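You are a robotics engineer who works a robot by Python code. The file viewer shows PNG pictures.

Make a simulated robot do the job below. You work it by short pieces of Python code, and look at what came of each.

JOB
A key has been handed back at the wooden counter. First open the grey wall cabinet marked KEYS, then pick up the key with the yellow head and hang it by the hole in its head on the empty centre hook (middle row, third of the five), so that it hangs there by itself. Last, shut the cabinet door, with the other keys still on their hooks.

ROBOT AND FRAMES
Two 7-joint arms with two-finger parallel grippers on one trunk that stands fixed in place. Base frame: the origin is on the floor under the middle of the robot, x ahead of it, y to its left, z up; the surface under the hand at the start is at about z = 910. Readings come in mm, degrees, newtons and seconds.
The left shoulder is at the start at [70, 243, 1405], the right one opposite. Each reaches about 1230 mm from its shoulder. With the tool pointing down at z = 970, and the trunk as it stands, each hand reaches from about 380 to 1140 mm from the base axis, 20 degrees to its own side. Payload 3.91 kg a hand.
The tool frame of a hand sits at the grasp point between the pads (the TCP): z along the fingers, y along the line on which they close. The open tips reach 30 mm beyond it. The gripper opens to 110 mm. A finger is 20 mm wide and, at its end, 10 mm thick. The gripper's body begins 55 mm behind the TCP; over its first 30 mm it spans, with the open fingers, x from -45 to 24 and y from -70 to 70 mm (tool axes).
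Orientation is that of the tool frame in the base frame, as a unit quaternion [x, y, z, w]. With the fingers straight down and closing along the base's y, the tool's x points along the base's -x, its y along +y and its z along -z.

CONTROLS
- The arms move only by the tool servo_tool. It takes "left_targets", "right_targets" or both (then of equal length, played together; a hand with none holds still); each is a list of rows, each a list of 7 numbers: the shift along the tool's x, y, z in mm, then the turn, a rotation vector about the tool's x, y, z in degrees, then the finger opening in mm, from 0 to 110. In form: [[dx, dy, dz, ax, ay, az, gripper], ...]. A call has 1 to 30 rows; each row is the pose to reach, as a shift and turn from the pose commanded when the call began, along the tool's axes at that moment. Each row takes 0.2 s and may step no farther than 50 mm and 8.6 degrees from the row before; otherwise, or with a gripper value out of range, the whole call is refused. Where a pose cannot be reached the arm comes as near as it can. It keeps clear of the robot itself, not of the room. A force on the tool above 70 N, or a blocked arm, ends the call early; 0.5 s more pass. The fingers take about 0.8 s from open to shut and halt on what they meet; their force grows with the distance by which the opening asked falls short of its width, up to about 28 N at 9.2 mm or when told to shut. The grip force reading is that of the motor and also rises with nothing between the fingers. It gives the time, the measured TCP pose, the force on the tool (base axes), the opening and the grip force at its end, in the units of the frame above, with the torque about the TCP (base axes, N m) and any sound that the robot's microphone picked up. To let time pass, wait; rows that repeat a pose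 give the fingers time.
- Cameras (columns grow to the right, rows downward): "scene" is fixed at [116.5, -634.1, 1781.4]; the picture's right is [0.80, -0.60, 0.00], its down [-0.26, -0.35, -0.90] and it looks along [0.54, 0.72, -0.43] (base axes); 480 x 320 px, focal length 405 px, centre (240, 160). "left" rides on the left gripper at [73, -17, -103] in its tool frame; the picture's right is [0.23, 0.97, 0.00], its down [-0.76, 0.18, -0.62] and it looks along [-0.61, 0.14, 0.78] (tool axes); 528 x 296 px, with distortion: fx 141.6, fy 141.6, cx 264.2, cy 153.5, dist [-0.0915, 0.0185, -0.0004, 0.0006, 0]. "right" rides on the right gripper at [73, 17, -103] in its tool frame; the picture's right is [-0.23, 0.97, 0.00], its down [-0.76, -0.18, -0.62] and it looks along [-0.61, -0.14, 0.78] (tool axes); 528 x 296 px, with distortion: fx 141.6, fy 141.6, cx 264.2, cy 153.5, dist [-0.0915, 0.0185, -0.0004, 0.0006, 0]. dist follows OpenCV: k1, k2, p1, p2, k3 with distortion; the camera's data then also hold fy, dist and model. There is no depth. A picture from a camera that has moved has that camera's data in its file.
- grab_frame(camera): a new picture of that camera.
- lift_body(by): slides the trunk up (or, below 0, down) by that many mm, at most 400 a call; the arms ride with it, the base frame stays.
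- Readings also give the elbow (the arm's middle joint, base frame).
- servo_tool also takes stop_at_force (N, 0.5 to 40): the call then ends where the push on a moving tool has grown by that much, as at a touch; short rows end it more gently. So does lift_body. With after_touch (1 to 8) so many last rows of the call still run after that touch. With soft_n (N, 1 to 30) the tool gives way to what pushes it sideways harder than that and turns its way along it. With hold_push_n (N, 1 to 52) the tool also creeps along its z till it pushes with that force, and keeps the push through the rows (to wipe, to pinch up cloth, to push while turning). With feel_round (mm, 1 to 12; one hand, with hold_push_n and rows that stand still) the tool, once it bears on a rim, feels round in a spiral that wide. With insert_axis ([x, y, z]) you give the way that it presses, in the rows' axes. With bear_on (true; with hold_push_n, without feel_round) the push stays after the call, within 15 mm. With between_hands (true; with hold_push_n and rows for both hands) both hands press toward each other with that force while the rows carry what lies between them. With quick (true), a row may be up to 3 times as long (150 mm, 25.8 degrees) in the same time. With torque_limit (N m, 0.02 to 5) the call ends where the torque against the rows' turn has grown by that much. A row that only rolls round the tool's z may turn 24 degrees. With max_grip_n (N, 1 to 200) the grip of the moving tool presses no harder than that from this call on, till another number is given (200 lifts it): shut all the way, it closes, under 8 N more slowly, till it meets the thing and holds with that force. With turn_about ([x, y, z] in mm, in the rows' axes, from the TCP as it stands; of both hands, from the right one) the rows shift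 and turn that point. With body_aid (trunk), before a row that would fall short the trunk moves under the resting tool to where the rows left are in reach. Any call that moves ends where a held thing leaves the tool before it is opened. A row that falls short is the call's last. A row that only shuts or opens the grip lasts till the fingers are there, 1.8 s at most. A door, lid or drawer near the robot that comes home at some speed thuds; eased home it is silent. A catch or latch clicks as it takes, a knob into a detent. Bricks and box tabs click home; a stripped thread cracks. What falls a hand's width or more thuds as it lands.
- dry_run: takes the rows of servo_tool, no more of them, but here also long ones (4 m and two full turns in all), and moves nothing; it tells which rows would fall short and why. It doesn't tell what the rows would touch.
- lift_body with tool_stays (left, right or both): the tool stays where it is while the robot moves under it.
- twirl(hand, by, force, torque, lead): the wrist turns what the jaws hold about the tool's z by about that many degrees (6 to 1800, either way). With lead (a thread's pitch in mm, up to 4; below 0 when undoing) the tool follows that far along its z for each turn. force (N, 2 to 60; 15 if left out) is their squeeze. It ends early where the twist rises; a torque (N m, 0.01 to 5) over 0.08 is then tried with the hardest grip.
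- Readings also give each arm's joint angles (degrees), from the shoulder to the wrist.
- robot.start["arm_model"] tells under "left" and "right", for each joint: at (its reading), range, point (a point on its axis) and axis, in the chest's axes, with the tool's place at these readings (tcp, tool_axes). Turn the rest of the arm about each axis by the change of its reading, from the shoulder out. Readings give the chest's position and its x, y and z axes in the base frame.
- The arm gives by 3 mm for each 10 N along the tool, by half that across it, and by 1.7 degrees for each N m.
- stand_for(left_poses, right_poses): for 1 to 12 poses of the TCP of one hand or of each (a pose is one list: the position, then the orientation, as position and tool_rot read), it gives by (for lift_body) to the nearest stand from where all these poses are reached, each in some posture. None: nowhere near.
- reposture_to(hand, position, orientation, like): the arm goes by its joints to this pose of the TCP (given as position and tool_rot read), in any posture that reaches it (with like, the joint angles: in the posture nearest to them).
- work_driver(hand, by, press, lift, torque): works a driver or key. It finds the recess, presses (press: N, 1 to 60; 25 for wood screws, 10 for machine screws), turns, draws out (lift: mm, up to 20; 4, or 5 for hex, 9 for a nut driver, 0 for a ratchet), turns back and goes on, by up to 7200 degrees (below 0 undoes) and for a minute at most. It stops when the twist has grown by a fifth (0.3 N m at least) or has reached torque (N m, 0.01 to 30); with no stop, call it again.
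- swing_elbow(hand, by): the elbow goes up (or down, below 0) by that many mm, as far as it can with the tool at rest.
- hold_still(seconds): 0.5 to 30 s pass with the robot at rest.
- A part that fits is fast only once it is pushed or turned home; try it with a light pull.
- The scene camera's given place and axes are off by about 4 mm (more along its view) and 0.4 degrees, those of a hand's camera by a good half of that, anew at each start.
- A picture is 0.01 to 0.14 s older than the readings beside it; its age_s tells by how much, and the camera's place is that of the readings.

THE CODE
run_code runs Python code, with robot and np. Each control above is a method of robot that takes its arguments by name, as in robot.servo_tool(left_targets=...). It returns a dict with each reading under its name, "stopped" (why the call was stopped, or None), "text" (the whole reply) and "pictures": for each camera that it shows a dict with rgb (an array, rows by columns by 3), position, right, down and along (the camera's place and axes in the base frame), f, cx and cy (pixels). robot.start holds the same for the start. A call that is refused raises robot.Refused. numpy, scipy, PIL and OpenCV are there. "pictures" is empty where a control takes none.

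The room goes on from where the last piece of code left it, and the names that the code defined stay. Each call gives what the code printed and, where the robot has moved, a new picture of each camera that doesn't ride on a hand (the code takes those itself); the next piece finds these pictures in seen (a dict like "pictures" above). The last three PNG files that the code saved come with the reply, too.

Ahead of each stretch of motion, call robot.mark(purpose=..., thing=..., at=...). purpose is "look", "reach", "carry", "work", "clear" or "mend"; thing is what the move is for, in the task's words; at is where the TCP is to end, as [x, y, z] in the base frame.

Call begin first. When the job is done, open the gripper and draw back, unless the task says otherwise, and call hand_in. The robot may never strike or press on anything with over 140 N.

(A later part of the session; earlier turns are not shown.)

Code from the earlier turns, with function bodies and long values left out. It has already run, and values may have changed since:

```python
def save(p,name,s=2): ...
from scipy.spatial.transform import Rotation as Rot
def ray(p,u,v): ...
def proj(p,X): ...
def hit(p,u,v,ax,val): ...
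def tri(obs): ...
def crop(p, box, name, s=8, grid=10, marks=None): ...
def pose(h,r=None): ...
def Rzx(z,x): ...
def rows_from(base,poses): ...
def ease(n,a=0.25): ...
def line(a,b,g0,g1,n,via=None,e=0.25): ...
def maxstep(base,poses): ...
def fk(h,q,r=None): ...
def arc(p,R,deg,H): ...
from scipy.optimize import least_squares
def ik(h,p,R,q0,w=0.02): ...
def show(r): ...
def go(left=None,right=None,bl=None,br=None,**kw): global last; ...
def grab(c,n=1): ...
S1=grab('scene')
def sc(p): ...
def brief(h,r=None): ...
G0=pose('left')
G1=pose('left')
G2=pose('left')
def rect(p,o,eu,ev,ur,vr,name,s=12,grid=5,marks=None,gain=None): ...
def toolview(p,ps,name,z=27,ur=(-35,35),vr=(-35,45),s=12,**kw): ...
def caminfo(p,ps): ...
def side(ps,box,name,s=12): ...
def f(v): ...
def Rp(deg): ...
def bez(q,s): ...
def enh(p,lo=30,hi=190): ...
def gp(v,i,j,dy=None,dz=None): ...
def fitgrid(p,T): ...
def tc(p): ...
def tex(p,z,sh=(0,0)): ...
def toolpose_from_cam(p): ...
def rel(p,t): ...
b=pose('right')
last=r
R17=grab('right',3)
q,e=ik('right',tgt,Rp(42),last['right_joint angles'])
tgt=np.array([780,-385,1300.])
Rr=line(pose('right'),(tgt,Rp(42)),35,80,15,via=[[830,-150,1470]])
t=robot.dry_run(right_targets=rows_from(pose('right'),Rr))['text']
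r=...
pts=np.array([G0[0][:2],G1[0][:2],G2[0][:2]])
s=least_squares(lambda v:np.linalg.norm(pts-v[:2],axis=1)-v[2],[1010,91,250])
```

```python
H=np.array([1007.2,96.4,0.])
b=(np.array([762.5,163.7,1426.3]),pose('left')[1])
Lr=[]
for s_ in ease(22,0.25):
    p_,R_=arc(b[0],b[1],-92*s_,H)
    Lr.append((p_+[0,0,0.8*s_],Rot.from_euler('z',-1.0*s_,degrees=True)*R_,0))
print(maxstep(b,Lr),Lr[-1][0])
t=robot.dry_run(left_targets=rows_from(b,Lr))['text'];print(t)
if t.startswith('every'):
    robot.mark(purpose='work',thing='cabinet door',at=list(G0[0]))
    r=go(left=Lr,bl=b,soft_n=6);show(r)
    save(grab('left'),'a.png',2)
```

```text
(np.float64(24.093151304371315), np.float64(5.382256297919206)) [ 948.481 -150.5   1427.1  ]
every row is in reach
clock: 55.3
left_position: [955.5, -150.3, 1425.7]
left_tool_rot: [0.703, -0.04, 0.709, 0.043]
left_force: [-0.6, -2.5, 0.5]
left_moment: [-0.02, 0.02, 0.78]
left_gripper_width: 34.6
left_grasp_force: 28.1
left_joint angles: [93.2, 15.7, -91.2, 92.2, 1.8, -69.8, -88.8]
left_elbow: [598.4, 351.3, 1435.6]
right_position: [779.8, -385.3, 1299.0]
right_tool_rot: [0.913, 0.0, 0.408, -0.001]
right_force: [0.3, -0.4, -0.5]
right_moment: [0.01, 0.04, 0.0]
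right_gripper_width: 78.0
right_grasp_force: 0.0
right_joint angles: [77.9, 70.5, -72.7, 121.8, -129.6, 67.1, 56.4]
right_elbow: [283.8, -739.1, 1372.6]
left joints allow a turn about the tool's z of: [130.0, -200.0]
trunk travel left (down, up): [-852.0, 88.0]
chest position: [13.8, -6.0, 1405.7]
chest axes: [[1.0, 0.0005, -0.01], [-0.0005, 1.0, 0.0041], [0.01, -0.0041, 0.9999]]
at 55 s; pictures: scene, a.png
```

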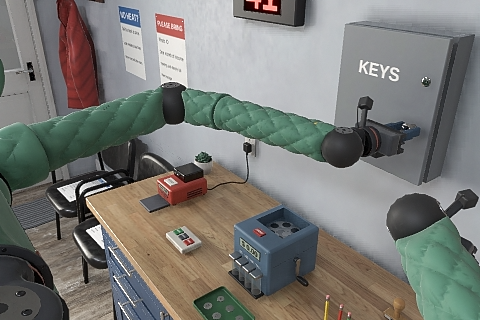

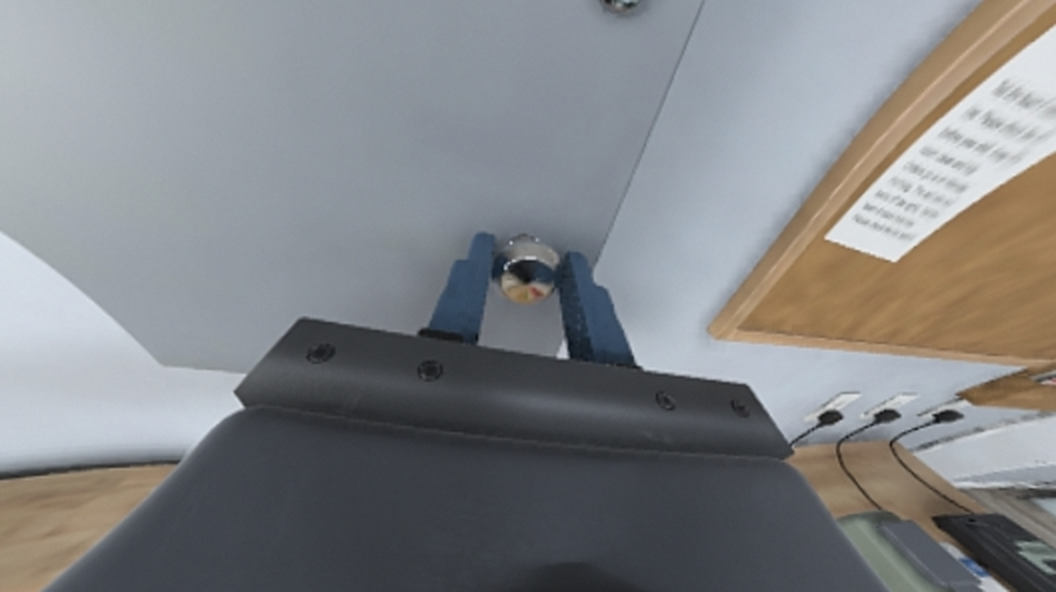

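```python
b=pose('left')
Lr=[]
for a in [0.5,1.1,1.6,2.0,2.35,2.7,3.0,3.3,3.6,3.9,4.2]:
    p_,R_=arc(b[0],b[1],-a,H);Lr.append((p_+[0,-0.4*min(1,a),0],R_,0))
r=go(left=Lr,stop_at_force=8);show(r)
S19=grab('scene',3);side([S1,S19],(400,25,480,195),'a.png',6)
```

```text
clock: 57.3
left_position: [967.5, -153.2, 1425.6]
left_tool_rot: [0.706, -0.026, 0.707, 0.028]
left_force: [-1.4, 4.2, -0.3]
left_moment: [0.01, 0.04, 0.29]
left_gripper_width: 35.0
left_grasp_force: 28.1
left_joint angles: [93.2, 14.3, -91.1, 89.9, 2.1, -71.2, -89.1]
left_elbow: [599.5, 340.4, 1434.0]
right_position: [779.9, -385.7, 1298.7]
right_tool_rot: [0.913, 0.0, 0.408, -0.001]
right_force: [0.8, -0.7, 0.3]
right_moment: [-0.01, 0.02, 0.0]
right_gripper_width: 78.0
right_grasp_force: 0.1
right_joint angles: [77.9, 70.6, -72.6, 121.8, -129.5, 66.9, 56.4]
right_elbow: [278.5, -742.3, 1372.8]
left joints allow a turn about the tool's z of: [130.0, -200.0]
trunk travel left (down, up): [-852.0, 88.0]
chest position: [13.8, -4.5, 1405.9]
chest axes: [[0.9999, 0.0, -0.0104], [0.0001, 1.0, 0.0033], [0.0104, -0.0033, 0.9999]]
heard: click
stopped in row 8 (left hand): the force on the tool changed by as much as was asked; the commanded pose now lies on the row's line, as far along as the tool got
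at 57 s; pictures: scene, a.png
```

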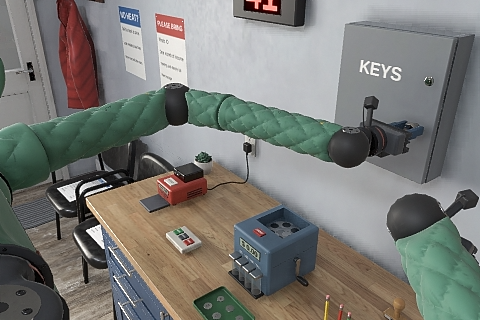

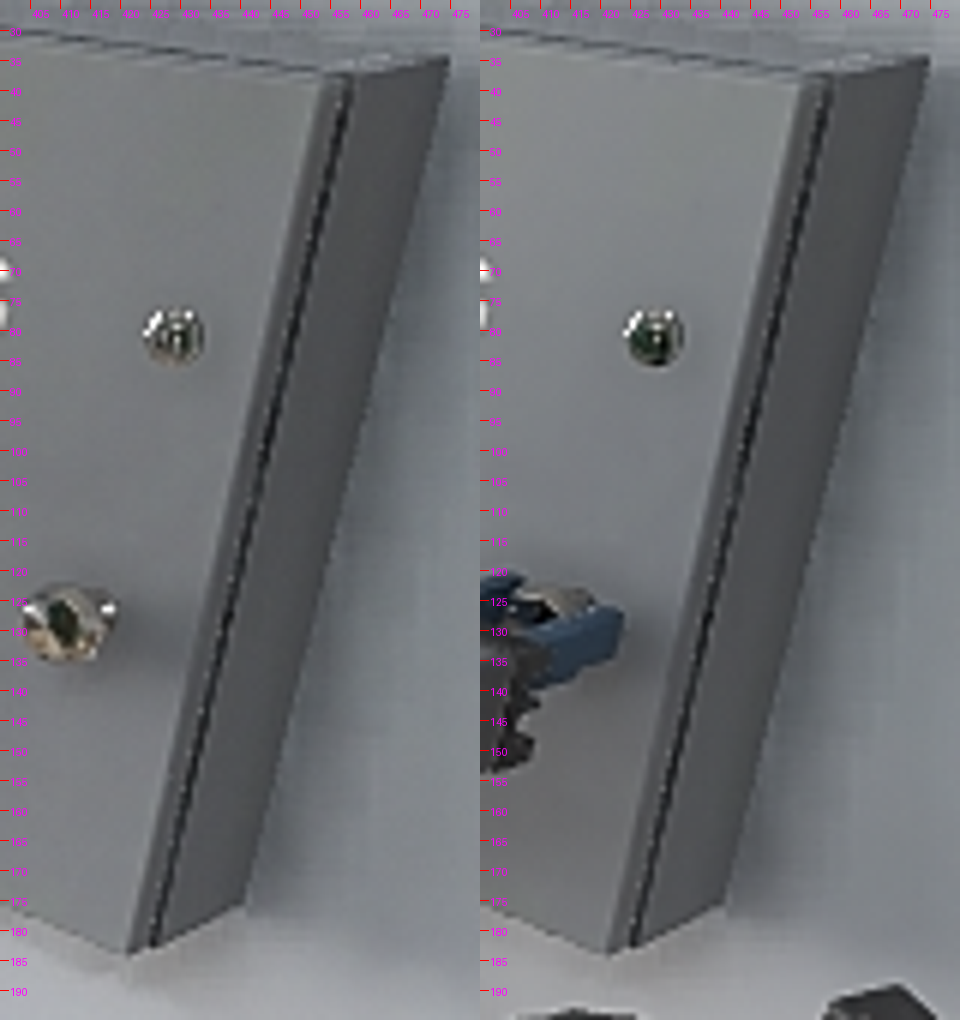

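```python
b=pose('left')
robot.mark(purpose='clear',thing='knob of the cabinet door',at=list(b[0]+b[1].apply([0,-30,-140])))
rows=[[0,0,0,0,0,0,58]]+[[0,y,-z,0,0,0,g_] for y,z,g_ in [(0,4,62),(0,15,66),(0,35,70),(-4,62,74),(-12,90,78),(-21,115,82),(-27,132,86),(-30,140,90)]]
r=robot.servo_tool(left_targets=rows);last=r;show(r)
S20=grab('scene',3);side([S1,S20],(400,25,480,195),'a.png',6);save(S20,'b.png',3)
```

```text
clock: 60.2
left_position: [828.0, -110.9, 1427.1]
left_tool_rot: [0.705, -0.03, 0.708, 0.031]
left_force: [0.0, -0.2, 0.0]
left_moment: [-0.02, 0.0, -0.03]
left_gripper_width: 89.8
left_grasp_force: 0.0
left_joint angles: [93.4, 21.9, -90.8, 111.4, 2.2, -84.3, -89.0]
left_elbow: [585.2, 410.7, 1433.8]
right_position: [779.5, -385.7, 1299.0]
right_tool_rot: [0.913, 0.0, 0.408, -0.001]
right_force: [-1.1, 0.1, 0.7]
right_moment: [-0.01, 0.02, 0.02]
right_gripper_width: 78.0
right_grasp_force: 0.1
right_joint angles: [77.9, 70.5, -72.6, 121.7, -129.4, 66.9, 56.2]
right_elbow: [283.3, -740.9, 1371.7]
left joints allow a turn about the tool's z of: [140.0, -210.0]
trunk travel left (down, up): [-852.0, 88.0]
chest position: [12.3, -4.7, 1404.8]
chest axes: [[1.0, 0.0, -0.0093], [0.0, 1.0, 0.0032], [0.0093, -0.0032, 1.0]]
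at 60 s; pictures: scene, a.png, b.png
```

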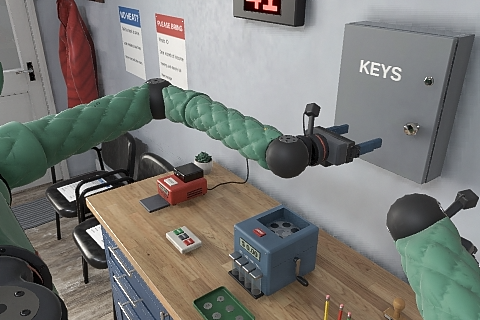

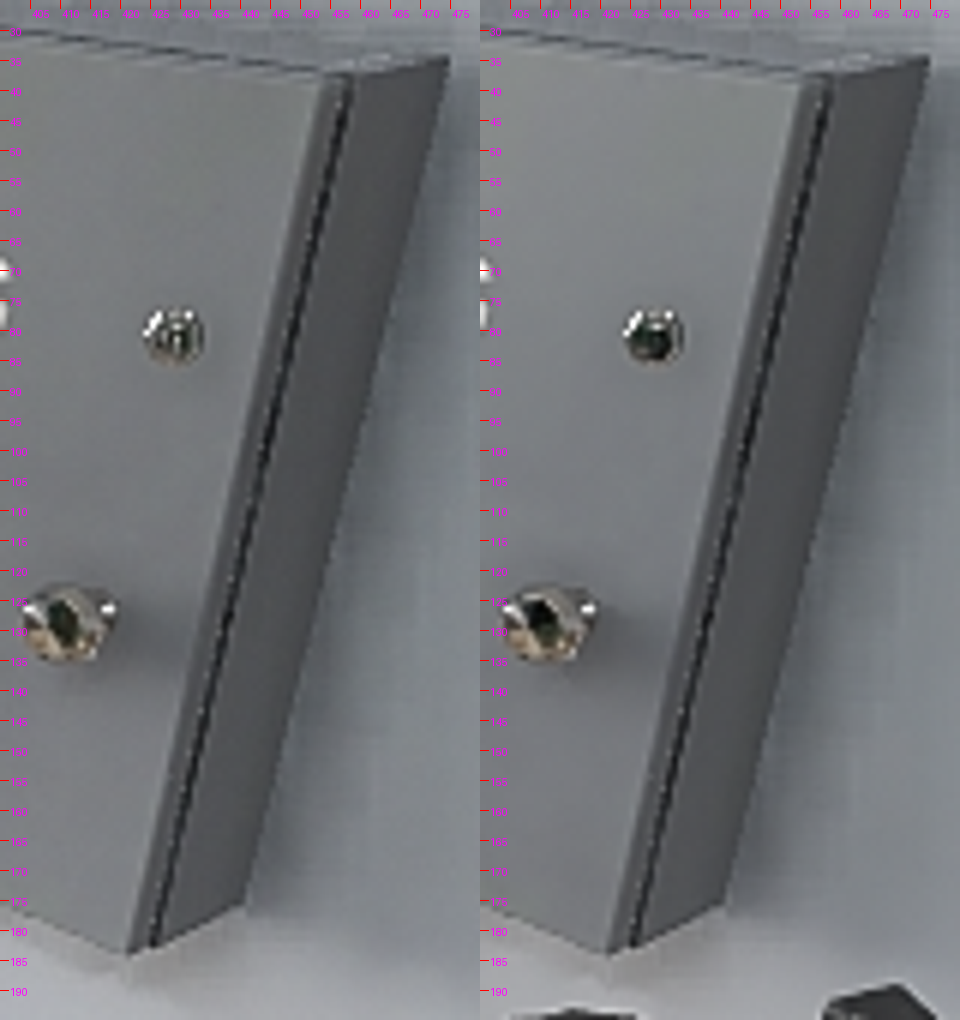

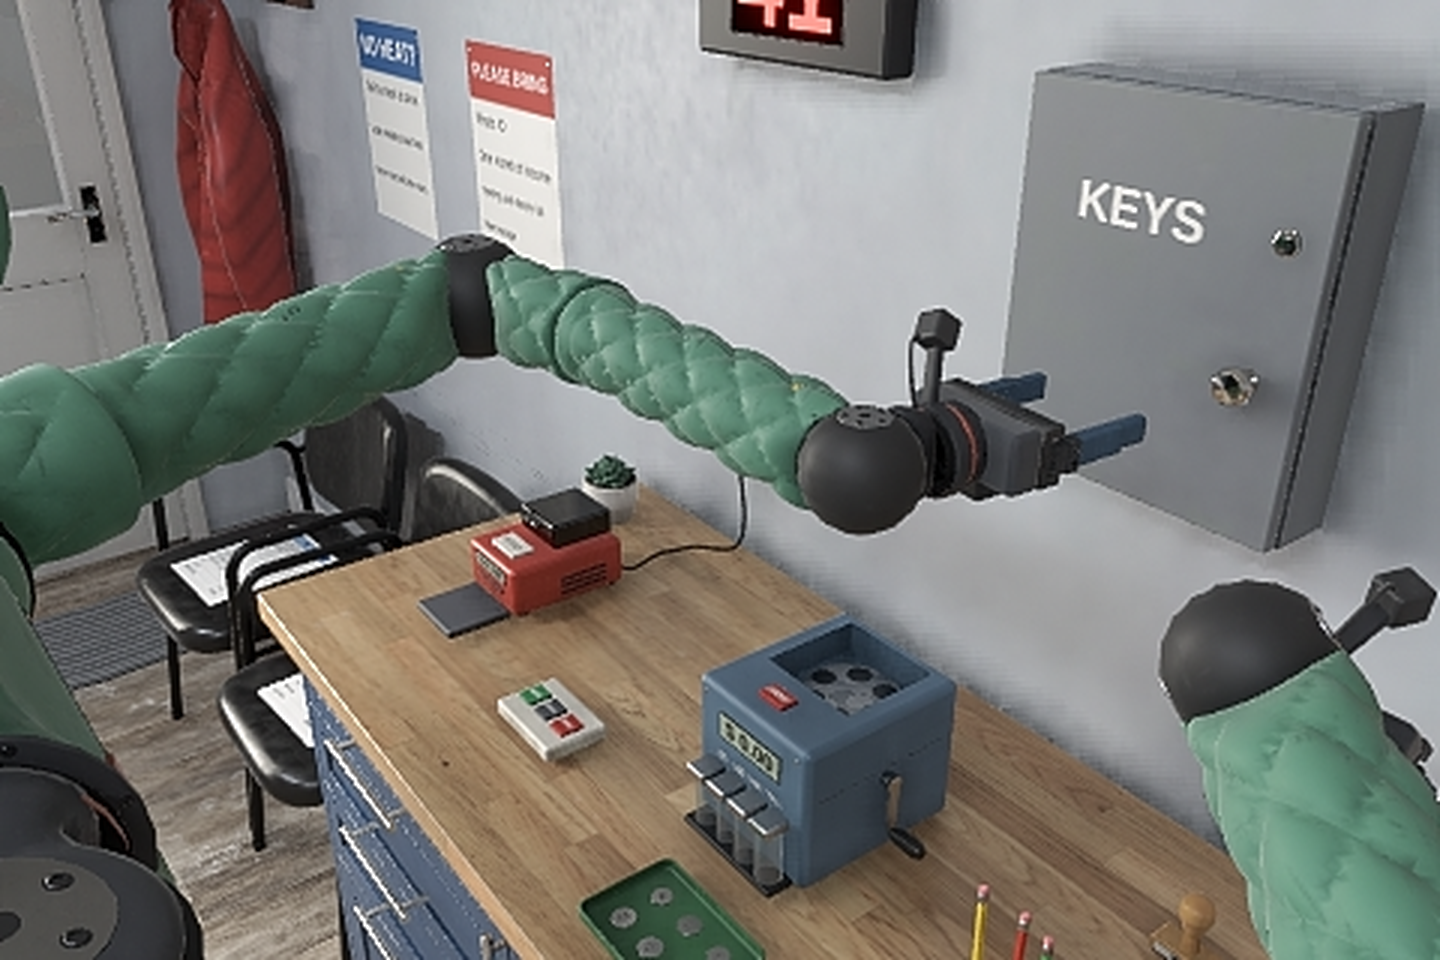

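Request:
hand_in()

```text
Handed in.
```

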